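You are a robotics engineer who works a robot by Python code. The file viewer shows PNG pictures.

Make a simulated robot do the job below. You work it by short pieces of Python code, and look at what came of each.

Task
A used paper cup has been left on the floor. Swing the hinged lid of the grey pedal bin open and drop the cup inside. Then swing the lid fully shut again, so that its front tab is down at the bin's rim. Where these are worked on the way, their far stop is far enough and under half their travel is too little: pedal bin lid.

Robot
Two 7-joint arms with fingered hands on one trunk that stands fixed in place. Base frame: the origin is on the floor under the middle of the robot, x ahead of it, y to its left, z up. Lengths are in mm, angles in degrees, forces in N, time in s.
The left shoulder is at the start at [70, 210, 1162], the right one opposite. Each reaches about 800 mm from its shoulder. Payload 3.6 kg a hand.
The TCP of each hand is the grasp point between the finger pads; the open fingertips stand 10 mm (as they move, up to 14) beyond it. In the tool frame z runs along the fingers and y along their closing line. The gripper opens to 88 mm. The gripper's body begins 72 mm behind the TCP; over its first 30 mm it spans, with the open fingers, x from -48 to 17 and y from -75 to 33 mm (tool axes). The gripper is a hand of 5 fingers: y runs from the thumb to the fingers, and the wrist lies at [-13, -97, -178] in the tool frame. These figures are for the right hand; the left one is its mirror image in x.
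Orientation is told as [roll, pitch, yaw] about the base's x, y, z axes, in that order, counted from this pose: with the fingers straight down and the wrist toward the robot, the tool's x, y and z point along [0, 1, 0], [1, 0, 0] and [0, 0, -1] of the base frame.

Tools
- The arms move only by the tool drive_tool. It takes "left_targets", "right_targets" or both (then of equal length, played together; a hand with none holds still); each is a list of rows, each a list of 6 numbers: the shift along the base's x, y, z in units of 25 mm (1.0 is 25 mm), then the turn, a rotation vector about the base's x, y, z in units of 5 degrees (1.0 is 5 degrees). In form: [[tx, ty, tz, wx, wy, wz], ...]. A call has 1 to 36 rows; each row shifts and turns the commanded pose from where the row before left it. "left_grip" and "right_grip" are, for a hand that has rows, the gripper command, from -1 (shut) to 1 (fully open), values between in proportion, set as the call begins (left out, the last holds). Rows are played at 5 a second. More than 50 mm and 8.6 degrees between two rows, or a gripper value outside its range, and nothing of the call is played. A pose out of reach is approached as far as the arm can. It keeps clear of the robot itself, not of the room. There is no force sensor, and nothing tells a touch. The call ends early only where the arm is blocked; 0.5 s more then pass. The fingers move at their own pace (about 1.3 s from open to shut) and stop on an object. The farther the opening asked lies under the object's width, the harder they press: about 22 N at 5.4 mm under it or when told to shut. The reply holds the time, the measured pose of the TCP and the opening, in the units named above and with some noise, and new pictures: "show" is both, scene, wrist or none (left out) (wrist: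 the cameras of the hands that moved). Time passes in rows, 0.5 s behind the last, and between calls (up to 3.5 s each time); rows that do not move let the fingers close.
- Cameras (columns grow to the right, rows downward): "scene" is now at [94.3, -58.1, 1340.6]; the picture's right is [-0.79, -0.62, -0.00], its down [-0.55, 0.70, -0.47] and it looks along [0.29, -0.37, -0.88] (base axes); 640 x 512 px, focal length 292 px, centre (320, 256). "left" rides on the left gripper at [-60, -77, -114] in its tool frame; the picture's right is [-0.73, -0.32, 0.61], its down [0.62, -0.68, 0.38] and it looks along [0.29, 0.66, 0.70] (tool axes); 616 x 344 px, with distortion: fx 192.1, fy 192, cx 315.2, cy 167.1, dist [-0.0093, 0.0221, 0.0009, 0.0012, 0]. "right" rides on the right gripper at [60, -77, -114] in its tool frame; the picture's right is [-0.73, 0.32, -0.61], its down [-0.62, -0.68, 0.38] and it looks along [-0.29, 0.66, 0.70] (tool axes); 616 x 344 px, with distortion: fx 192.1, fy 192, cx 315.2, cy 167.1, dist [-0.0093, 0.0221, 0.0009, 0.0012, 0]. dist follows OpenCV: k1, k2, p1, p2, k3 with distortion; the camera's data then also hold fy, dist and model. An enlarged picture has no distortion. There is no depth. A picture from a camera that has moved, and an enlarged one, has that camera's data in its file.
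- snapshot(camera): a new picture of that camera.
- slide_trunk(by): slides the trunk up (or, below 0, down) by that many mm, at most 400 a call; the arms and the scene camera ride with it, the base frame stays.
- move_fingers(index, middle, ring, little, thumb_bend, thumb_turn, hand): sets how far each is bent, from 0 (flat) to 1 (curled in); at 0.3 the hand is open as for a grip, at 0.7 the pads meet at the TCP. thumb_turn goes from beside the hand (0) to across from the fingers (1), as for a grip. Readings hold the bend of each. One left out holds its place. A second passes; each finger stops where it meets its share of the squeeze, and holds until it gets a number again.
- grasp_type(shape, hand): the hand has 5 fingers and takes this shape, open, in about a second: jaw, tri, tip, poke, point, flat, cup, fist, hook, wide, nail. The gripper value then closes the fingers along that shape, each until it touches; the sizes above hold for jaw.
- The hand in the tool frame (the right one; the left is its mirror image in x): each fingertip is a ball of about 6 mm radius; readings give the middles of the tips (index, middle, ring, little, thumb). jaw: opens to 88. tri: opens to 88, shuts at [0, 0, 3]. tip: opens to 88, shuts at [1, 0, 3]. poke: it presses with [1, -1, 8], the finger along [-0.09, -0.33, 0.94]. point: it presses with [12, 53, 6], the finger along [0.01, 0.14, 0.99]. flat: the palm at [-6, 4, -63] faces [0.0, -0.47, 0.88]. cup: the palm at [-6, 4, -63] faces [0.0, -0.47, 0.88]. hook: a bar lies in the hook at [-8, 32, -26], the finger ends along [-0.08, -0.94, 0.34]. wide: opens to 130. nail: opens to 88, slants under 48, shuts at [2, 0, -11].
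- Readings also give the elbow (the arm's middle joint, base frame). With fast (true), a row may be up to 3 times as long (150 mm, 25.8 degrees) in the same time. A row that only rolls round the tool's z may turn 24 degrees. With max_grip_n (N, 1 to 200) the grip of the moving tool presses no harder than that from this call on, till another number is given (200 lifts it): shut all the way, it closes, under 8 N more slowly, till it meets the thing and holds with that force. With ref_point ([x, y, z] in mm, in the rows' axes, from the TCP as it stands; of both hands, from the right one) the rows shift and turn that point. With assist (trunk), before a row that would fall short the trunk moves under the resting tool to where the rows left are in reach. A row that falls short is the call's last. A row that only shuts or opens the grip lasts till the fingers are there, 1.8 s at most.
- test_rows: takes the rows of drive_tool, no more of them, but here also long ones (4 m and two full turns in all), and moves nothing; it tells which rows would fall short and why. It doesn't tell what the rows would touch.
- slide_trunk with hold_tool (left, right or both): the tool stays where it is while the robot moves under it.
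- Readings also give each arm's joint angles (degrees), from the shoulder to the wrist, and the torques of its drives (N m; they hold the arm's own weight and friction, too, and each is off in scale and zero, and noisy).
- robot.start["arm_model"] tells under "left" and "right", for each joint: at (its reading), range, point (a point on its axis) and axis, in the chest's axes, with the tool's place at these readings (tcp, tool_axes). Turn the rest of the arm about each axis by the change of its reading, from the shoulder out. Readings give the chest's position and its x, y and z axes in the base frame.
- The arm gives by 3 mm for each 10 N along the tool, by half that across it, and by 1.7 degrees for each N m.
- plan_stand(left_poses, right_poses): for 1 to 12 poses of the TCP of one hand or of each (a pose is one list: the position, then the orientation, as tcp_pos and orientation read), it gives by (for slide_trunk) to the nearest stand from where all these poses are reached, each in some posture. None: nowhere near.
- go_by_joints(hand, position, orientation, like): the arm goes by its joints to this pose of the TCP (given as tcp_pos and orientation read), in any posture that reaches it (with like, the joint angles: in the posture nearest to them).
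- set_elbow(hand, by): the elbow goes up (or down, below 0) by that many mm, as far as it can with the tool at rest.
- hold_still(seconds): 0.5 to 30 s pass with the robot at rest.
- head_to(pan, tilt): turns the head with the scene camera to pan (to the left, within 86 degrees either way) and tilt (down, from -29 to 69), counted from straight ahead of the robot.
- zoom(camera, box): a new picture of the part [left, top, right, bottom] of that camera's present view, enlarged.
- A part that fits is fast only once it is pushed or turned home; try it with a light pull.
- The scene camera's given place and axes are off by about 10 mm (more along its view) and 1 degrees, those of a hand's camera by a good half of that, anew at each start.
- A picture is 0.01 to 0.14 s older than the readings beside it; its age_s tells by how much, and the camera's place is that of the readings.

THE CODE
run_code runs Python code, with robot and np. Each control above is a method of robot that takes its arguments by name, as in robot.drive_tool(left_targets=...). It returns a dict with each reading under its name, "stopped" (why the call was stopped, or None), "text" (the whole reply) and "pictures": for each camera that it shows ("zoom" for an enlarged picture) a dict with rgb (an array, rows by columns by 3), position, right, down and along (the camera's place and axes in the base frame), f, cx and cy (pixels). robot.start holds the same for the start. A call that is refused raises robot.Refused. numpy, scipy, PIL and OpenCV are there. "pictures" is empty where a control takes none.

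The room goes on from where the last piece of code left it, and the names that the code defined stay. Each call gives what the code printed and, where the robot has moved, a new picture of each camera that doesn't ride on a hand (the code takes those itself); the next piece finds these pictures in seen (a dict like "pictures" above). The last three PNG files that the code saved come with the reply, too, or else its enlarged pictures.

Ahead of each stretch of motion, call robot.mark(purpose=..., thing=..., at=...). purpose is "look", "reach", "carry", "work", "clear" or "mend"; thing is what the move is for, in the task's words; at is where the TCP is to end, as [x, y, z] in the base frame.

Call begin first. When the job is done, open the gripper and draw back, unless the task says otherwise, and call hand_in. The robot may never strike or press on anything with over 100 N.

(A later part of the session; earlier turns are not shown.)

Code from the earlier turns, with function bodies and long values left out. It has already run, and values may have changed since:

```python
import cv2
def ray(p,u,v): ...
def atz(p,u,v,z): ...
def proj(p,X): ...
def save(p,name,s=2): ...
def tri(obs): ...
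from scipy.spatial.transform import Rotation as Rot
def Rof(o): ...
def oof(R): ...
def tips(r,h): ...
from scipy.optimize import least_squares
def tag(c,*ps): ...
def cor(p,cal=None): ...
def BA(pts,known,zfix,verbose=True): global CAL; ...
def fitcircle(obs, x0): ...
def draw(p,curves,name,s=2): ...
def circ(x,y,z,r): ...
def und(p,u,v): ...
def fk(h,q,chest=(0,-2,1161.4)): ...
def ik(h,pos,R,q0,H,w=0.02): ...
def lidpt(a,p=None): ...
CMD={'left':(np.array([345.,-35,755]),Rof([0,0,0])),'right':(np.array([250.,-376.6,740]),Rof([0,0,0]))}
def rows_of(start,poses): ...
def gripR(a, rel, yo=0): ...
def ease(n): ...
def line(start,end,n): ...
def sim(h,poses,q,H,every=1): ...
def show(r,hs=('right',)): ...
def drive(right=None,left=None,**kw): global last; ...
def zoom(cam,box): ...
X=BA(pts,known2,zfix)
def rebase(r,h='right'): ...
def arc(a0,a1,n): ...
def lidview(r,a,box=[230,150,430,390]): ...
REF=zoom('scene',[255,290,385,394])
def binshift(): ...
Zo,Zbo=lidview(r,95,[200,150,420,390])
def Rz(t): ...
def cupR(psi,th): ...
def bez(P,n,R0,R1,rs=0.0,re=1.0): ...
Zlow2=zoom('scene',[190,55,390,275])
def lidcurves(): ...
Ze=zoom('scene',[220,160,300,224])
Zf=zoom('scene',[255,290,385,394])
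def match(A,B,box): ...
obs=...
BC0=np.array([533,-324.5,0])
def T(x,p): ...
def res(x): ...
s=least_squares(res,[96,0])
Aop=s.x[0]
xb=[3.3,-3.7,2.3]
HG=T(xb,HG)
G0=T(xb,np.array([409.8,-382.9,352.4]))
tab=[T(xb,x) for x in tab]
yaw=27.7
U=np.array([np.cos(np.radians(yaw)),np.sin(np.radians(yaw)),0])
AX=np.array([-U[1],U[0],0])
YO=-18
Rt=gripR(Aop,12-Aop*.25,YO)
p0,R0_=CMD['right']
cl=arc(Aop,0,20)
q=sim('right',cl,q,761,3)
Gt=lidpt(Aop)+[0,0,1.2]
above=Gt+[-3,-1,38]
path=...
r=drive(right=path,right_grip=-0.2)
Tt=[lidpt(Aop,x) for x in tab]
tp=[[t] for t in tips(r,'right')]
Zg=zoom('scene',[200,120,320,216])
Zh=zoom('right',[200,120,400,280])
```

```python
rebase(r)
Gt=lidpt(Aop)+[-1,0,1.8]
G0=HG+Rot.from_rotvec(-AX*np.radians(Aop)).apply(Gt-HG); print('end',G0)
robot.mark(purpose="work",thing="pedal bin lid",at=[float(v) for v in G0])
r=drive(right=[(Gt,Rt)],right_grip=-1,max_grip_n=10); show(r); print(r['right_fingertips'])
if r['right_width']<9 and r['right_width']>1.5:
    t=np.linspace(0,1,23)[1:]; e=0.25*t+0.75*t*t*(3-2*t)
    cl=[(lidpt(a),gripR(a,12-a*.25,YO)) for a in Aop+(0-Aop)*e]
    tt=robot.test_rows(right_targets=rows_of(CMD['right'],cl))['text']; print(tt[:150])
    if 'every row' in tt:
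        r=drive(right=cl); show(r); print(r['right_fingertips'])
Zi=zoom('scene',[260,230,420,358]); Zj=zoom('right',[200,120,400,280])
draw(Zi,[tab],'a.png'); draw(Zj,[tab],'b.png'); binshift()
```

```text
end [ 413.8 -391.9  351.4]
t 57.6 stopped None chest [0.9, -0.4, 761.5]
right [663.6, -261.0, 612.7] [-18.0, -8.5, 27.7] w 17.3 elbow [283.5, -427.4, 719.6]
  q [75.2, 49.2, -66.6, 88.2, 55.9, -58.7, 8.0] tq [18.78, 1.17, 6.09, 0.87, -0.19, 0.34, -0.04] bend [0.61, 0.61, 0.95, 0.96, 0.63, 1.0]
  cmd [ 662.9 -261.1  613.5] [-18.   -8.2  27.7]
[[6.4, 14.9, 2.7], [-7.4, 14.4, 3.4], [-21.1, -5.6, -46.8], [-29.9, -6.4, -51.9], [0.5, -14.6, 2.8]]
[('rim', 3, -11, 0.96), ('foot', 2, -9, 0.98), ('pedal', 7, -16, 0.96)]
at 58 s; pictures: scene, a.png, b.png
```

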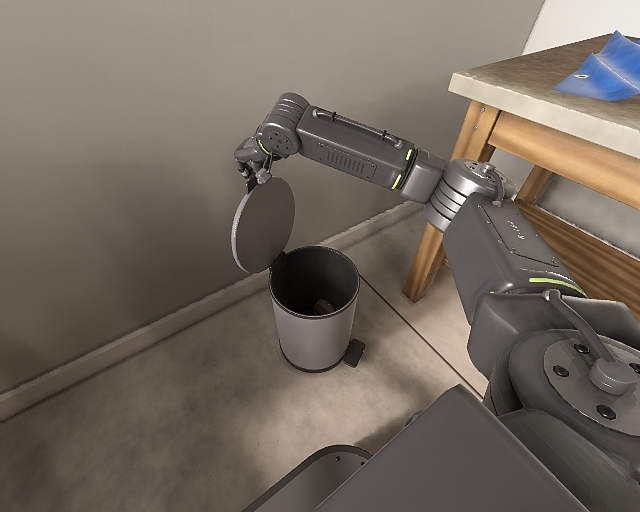

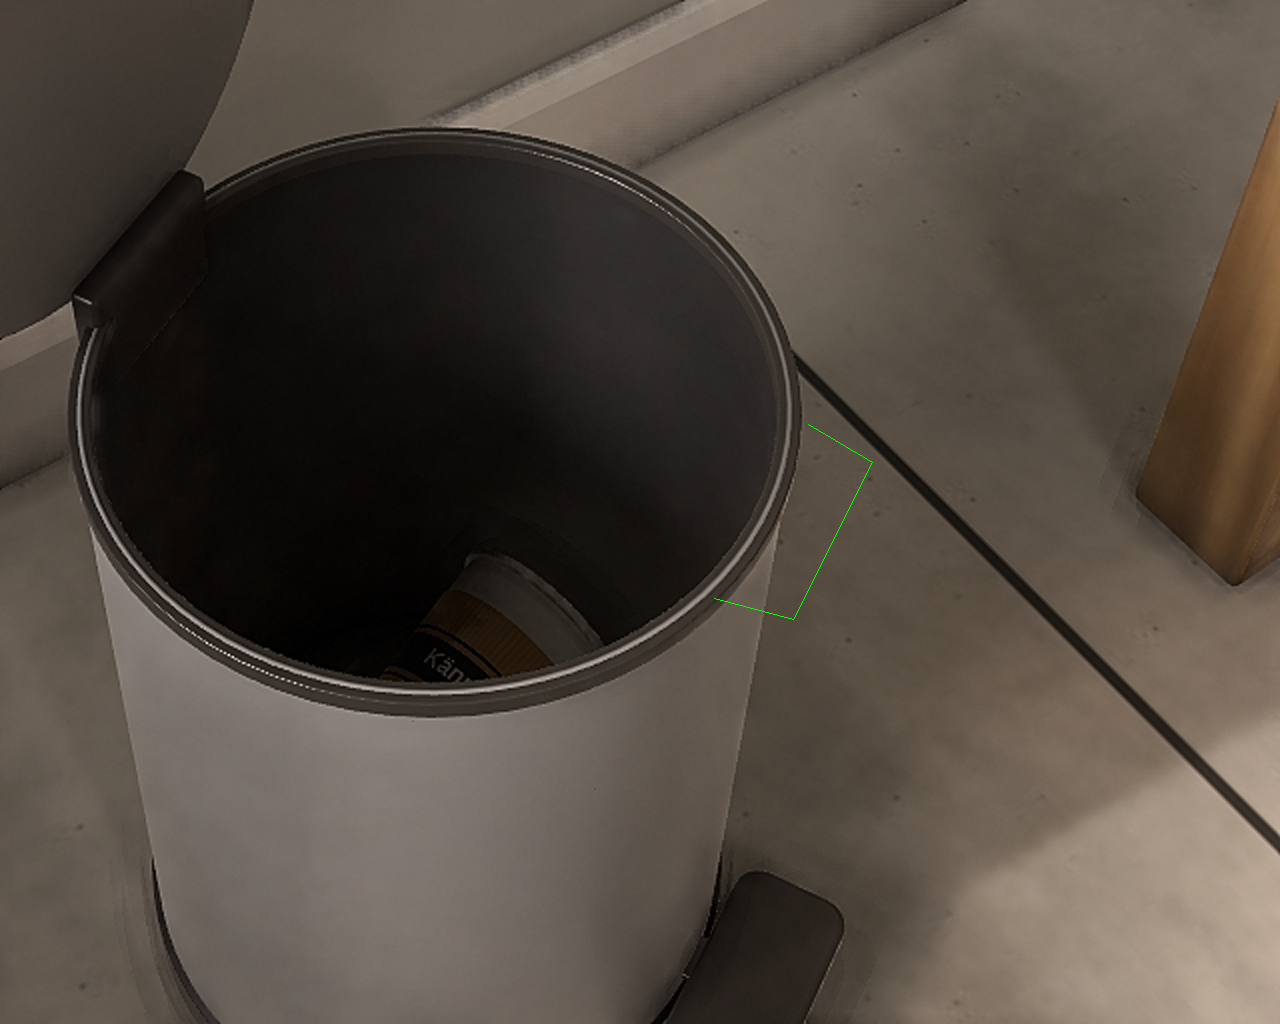

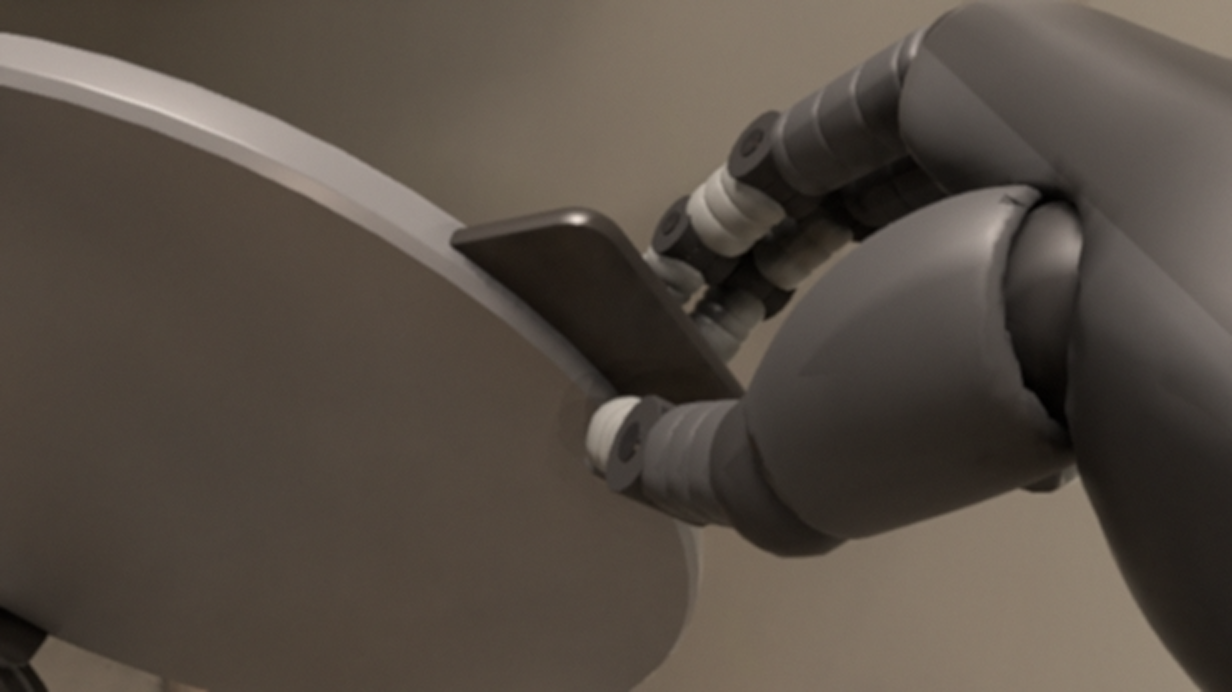

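```python
robot.mark(purpose="work",thing="pedal bin lid",at=[float(v) for v in G0])
r=drive(right=[CMD['right']],right_grip=-1); show(r); print(r['right_fingertips'])
if 1.5<r['right_width']<9:
    t=np.linspace(0,1,23)[1:]; e=0.25*t+0.75*t*t*(3-2*t)
    cl=[(lidpt(a),gripR(a,12-a*.25,YO)) for a in Aop+(0.25-Aop)*e]
    tt=robot.test_rows(right_targets=rows_of(CMD['right'],cl))['text']; print(tt[:150])
    if 'every row' in tt:
        r=drive(right=cl); show(r); print(r['right_fingertips'])
Zi=zoom('scene',[260,230,420,358]); Zj=zoom('right',[200,120,400,280])
draw(Zi,[tab],'a.png'); draw(Zj,[tab],'b.png'); binshift()
```

```text
t 59.0 stopped None chest [1.0, -0.4, 761.5]
right [663.6, -260.5, 611.8] [-18.0, -8.5, 27.7] w 0.5 elbow [288.0, -425.3, 715.7]
  q [75.2, 49.1, -66.7, 88.2, 55.9, -58.7, 7.9] tq [20.89, 1.88, 6.86, 1.07, -0.22, 0.34, -0.03] bend [0.69, 0.68, 0.98, 0.99, 0.7, 1.0]
  cmd [ 662.9 -261.1  613.5] [-18.   -8.2  27.7]
[[7.7, 7.1, 2.7], [-7.1, 6.6, 2.7], [-21.2, -5.8, -51.1], [-30.2, -8.0, -54.4], [0.3, -6.1, 2.1]]
[('rim', 3, -11, 0.97), ('foot', 2, -9, 0.99), ('pedal', 7, -16, 0.96)]
at 59 s; pictures: scene, a.png, b.png
```

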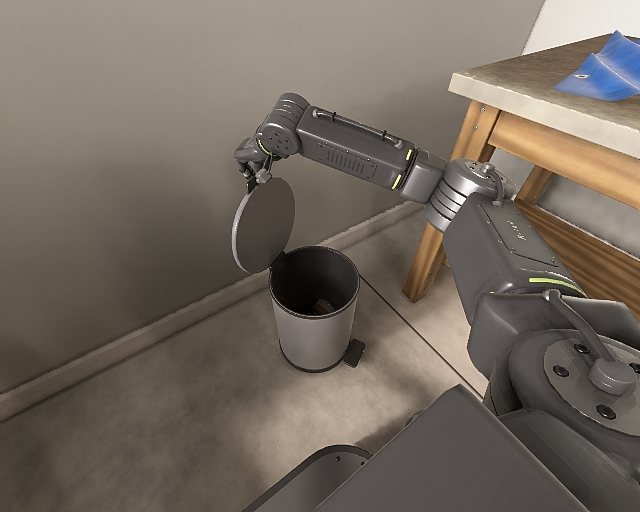

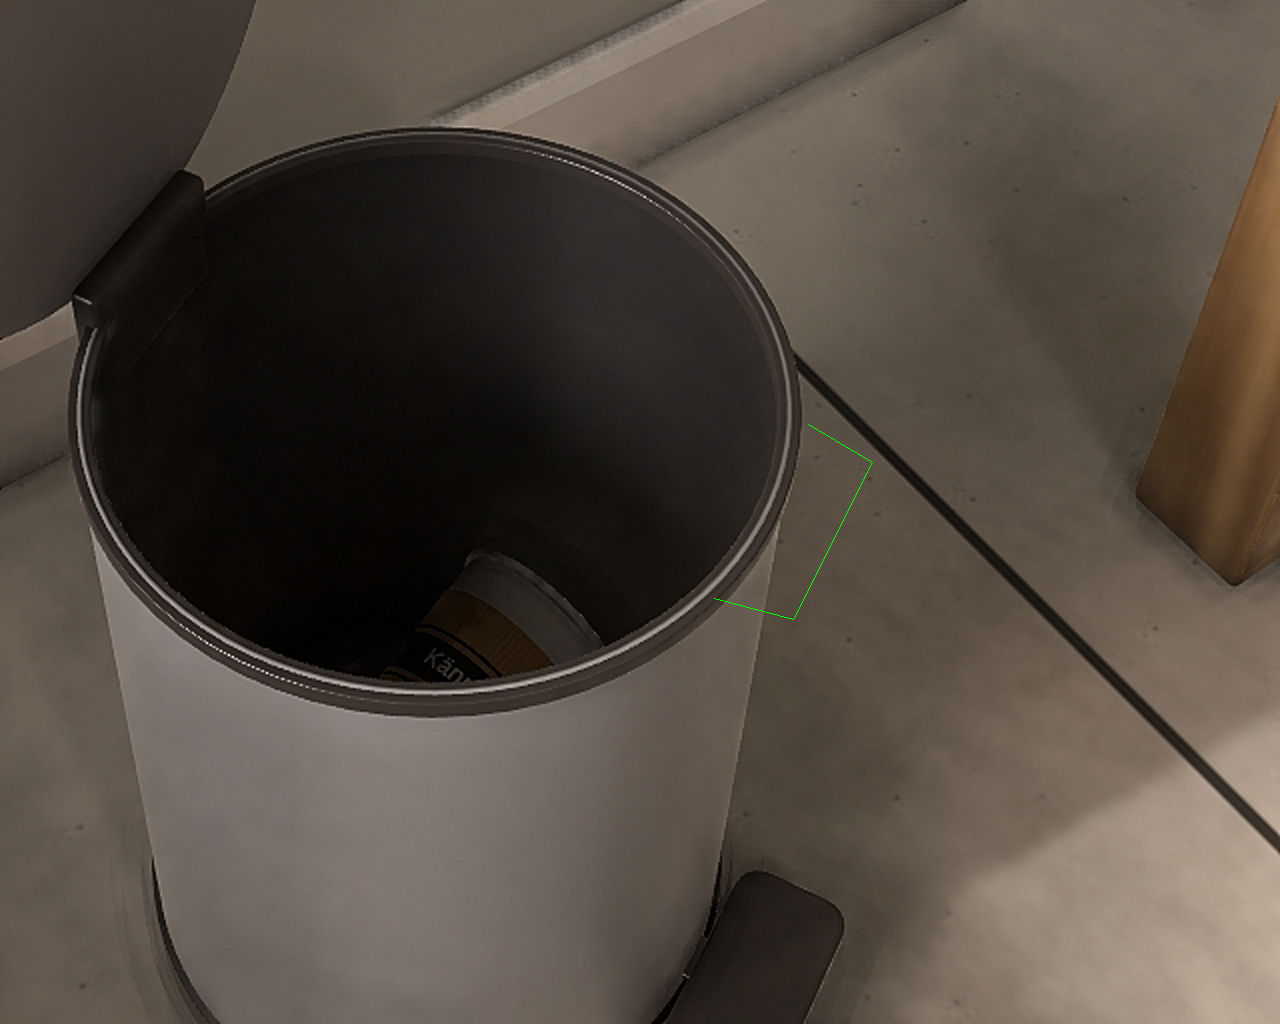

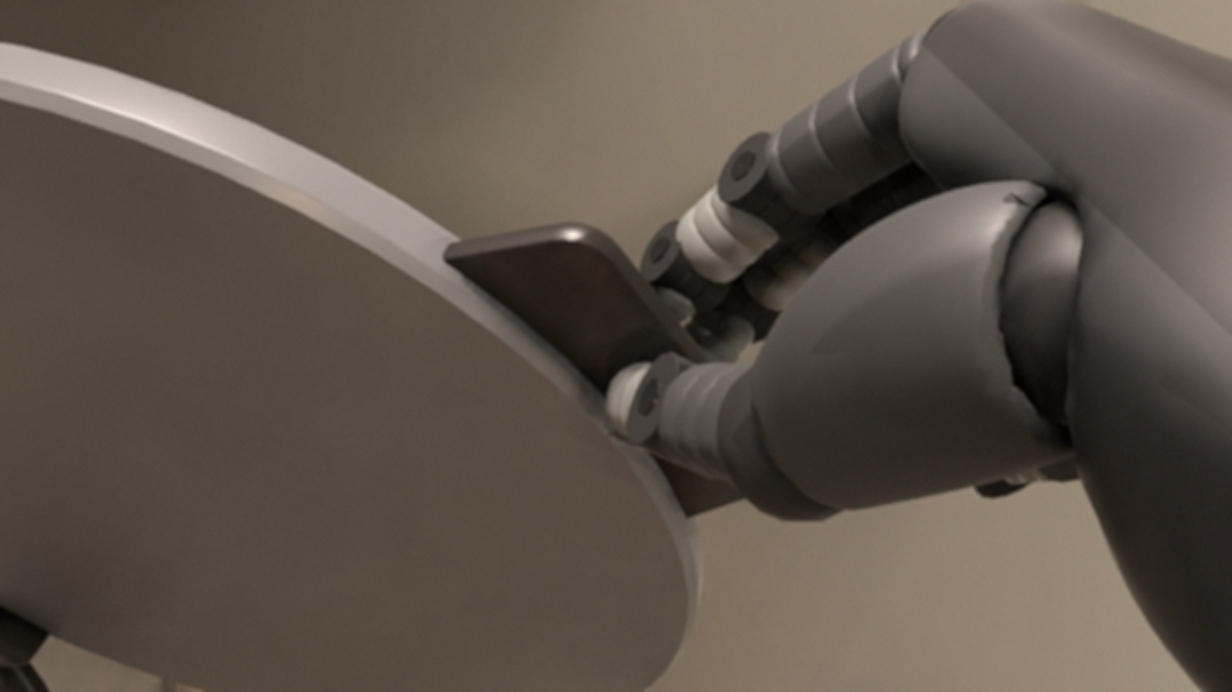

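```python
t=np.linspace(0,1,23)[1:]; e=0.25*t+0.75*t*t*(3-2*t)
cl=[(lidpt(a),gripR(a,12-a*.25,YO)) for a in Aop+(0.3-Aop)*e]
tt=robot.test_rows(right_targets=rows_of(CMD['right'],cl))['text']; print(tt[:150])
if 'every row' in tt:
    robot.mark(purpose="work",thing="pedal bin lid",at=[float(v) for v in cl[-1][0]])
    r=drive(right=cl); show(r); print(r['right_fingertips'])
Zi=zoom('scene',[260,230,420,358]); Zj=zoom('right',[200,120,400,280])
draw(Zi,[tab],'a.png'); draw(Zj,[tab],'b.png'); binshift()
```

```text
every row is in reach
right fingertips at the last pose, as now bent (base frame): [[417.0, -384.0, 358.0], [420.0, -398.0, 359.0], [368.0, -421.0, 35
t 64.8 stopped None chest [-0.2, 0.3, 761.9]
right [413.2, -390.8, 353.0] [-18.8, -77.8, 28.6] w 0.8 elbow [27.9, -361.6, 495.9]
  q [-15.0, 29.2, 0.5, 61.7, 8.7, 69.8, 20.2] tq [1.65, 6.27, 1.83, 1.62, 0.04, -0.14, -0.08] bend [0.68, 0.7, 1.0, 1.0, 0.7, 1.0]
  cmd [ 413.8 -391.9  352.8] [-18.  -77.8  27.7]
[[7.7, 7.1, 2.7], [-8.1, 6.6, 3.7], [-21.0, -4.1, -55.4], [-30.9, -5.0, -58.9], [0.3, -6.1, 2.1]]
[('rim', 0, 274, 0.6), ('foot', 2, -9, 0.98), ('pedal', 7, -17, 0.96)]
at 65 s; pictures: scene, a.png, b.png
```

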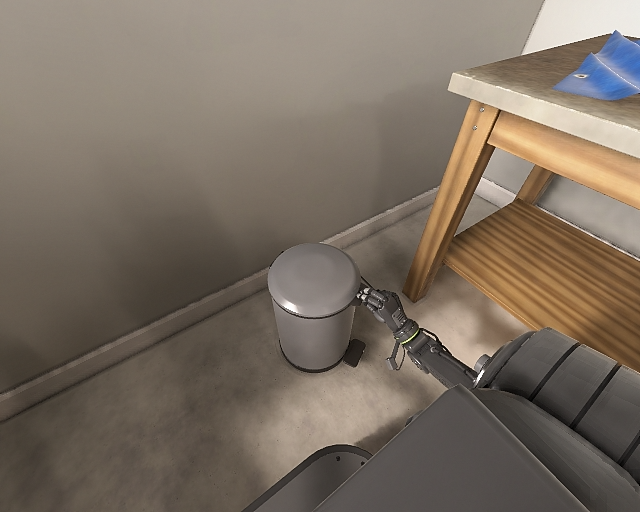

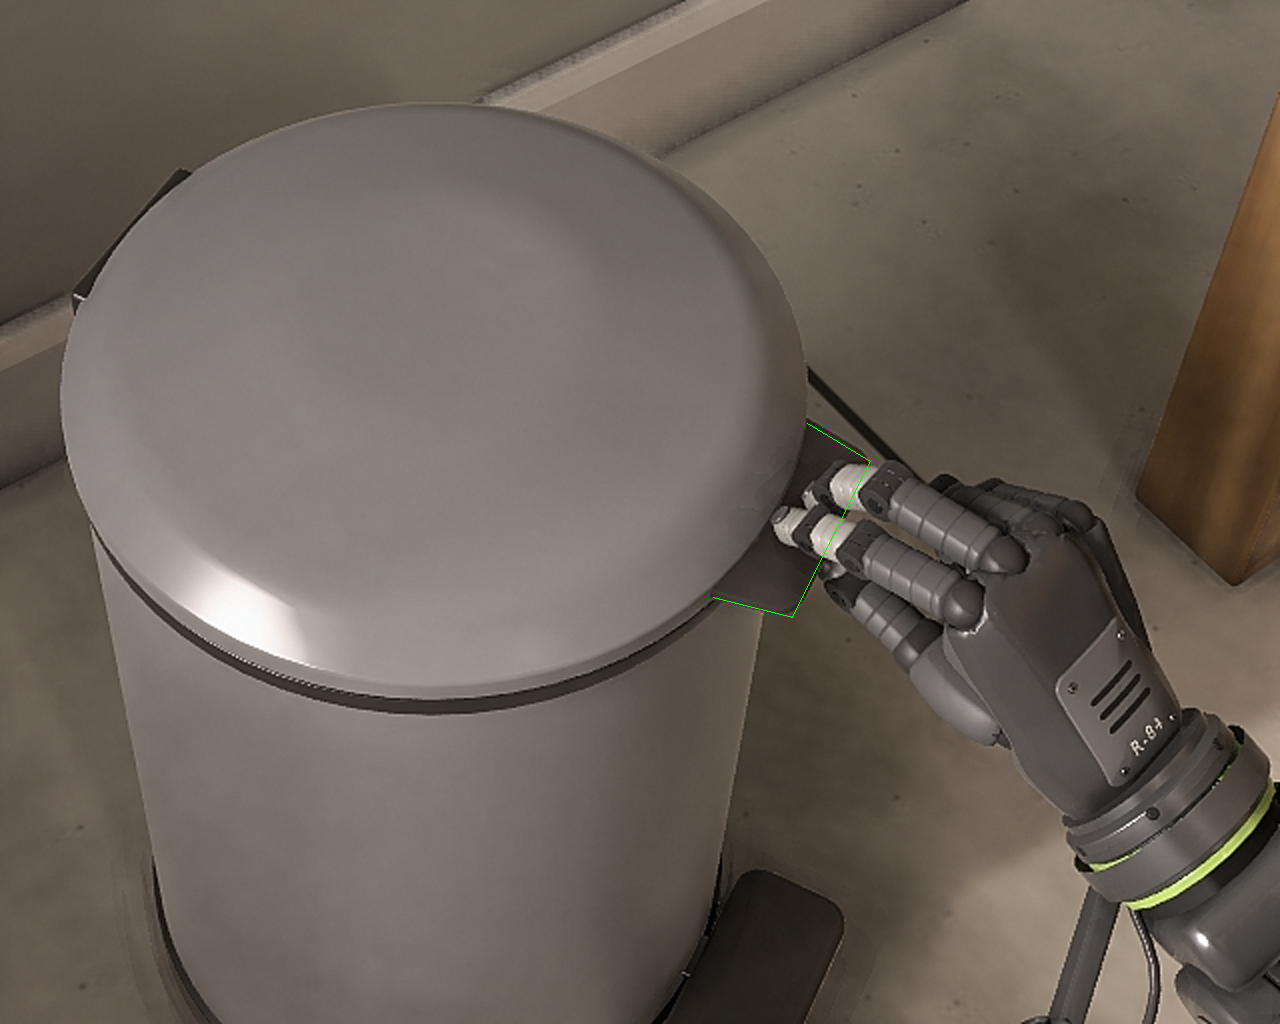

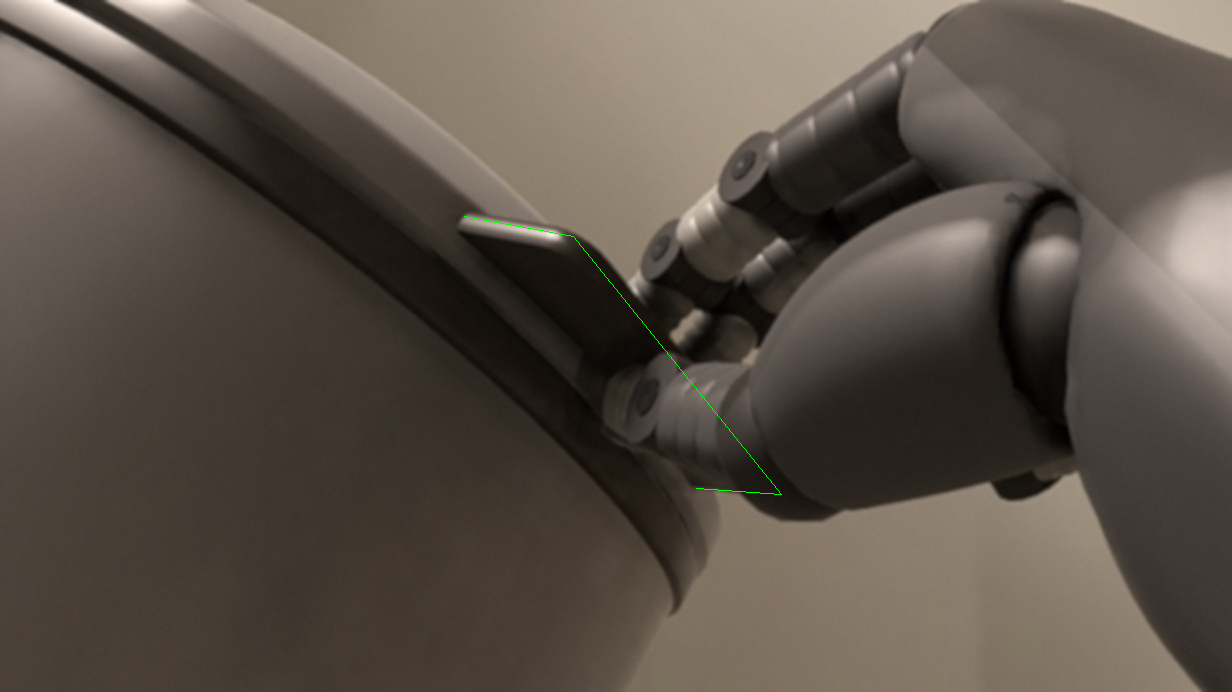

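```python
p0,R0_=CMD['right']
end=p0-R0_[:,2]*100+[0,-8,15]
robot.mark(purpose="clear",thing="pedal bin lid",at=[float(v) for v in end])
r=drive(right=[CMD['right']],right_grip=-0.35)
r=drive(right=bez([p0,p0-R0_[:,2]*50,end],6,R0_,R0_),right_grip=1); show(r)
Zk=zoom('scene',[260,230,420,358]); Zl=zoom('right',[120,110,330,280])
draw(Zk,[tab],'a.png'); draw(Zl,[tab],'b.png'); binshift()
```

```text
t 68.5 stopped None chest [-0.3, 0.0, 761.8]
right [317.9, -415.3, 387.4] [-18.5, -77.6, 28.5] w 87.8 elbow [-59.5, -375.9, 537.1]
  q [-36.2, 32.1, 9.6, 77.0, 13.1, 72.2, 20.6] tq [-3.06, 6.1, 3.29, 2.36, 0.29, 0.4, 0.0] bend [0.3, 0.3, 0.95, 0.96, 0.3, 0.97]
  cmd [ 317.1 -415.7  387.9] [-18.  -77.8  27.7]
[('rim', 214, 337, 0.6), ('foot', 2, -9, 0.98), ('pedal', 7, -17, 0.96)]
at 69 s; pictures: scene, a.png, b.png
```

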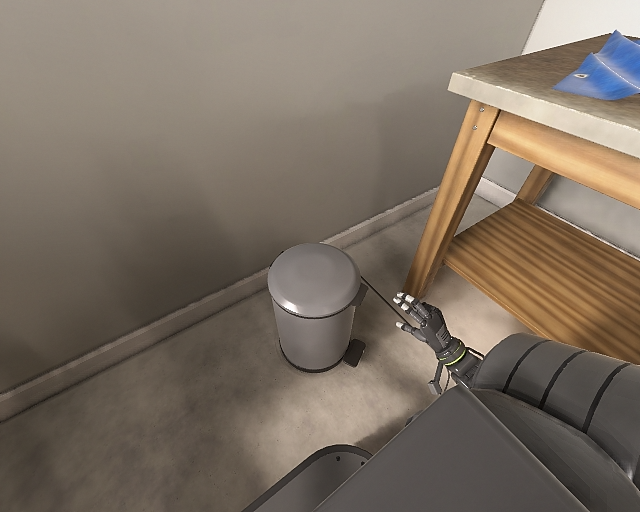

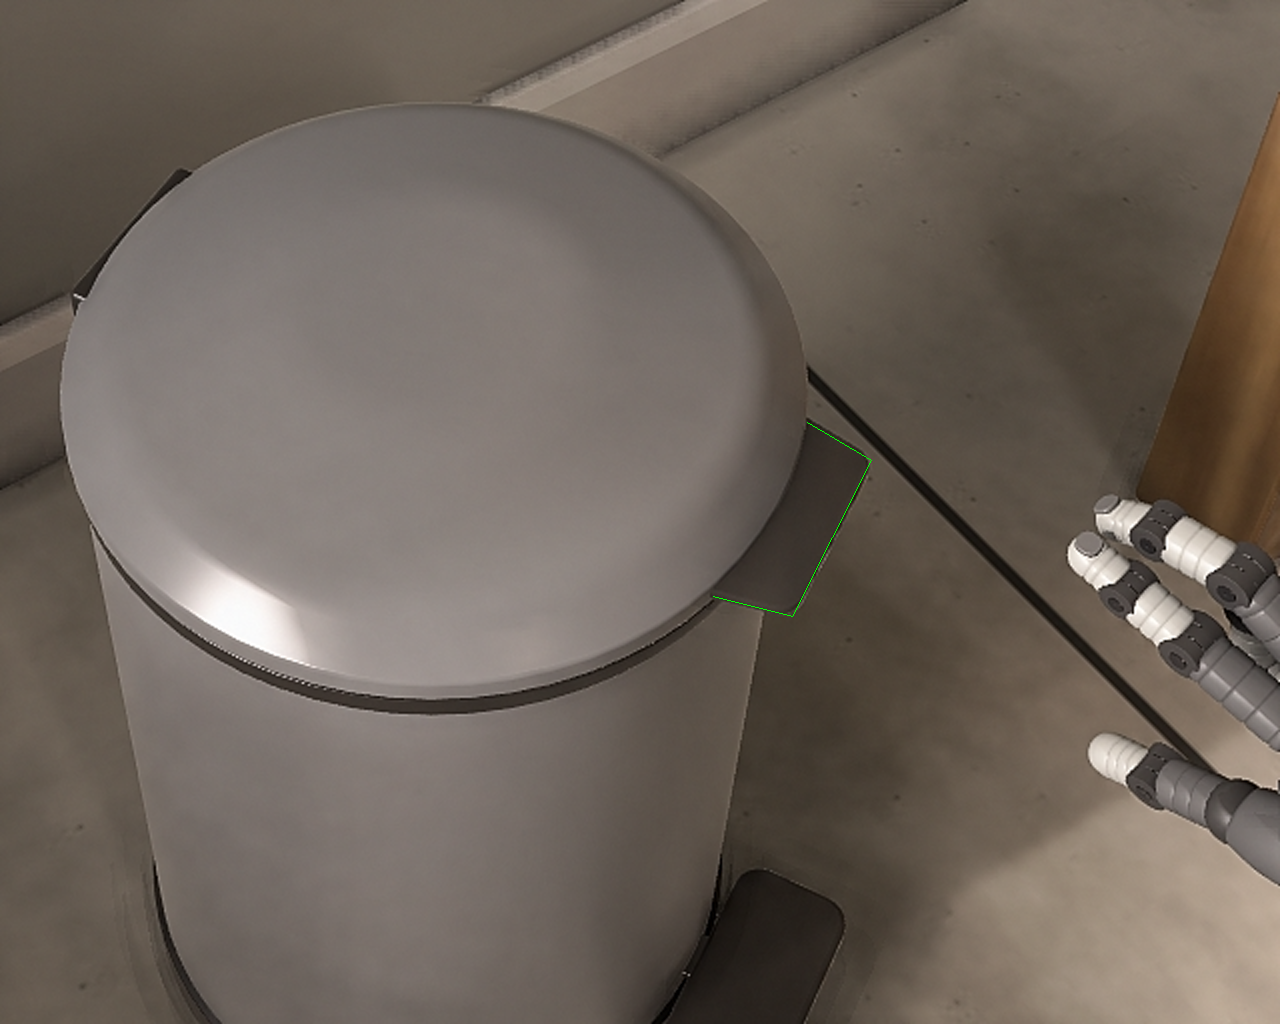

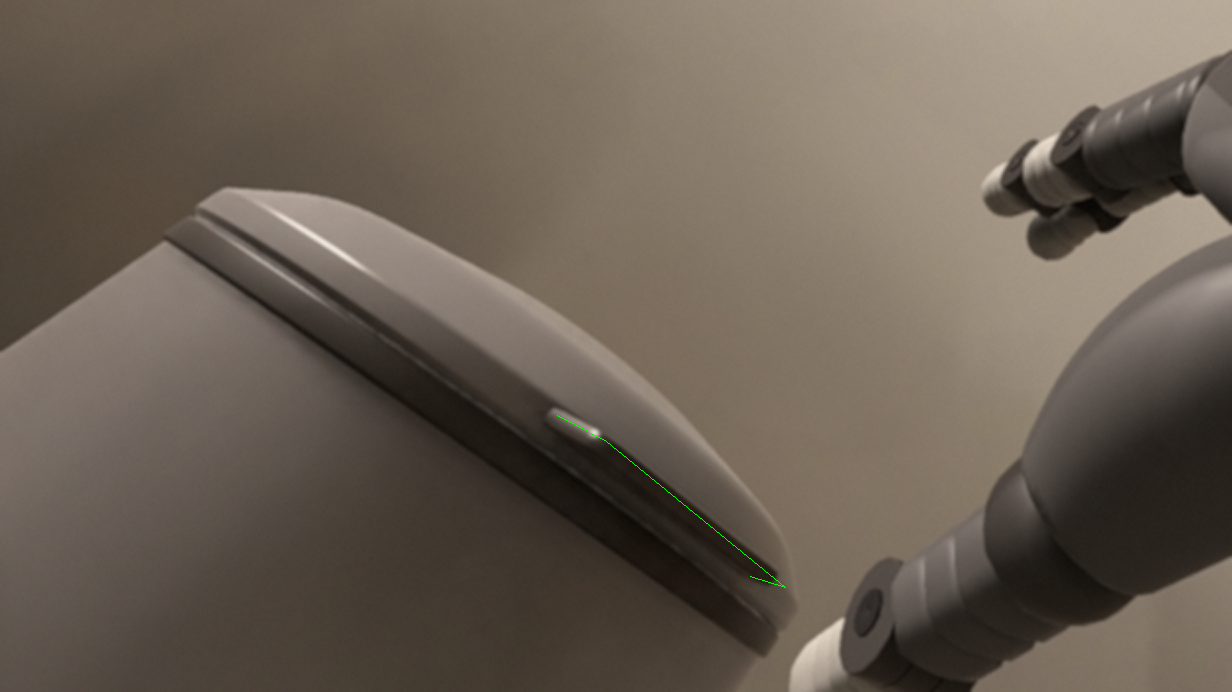

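Request:
hand_in()

```text
Handed in.
```

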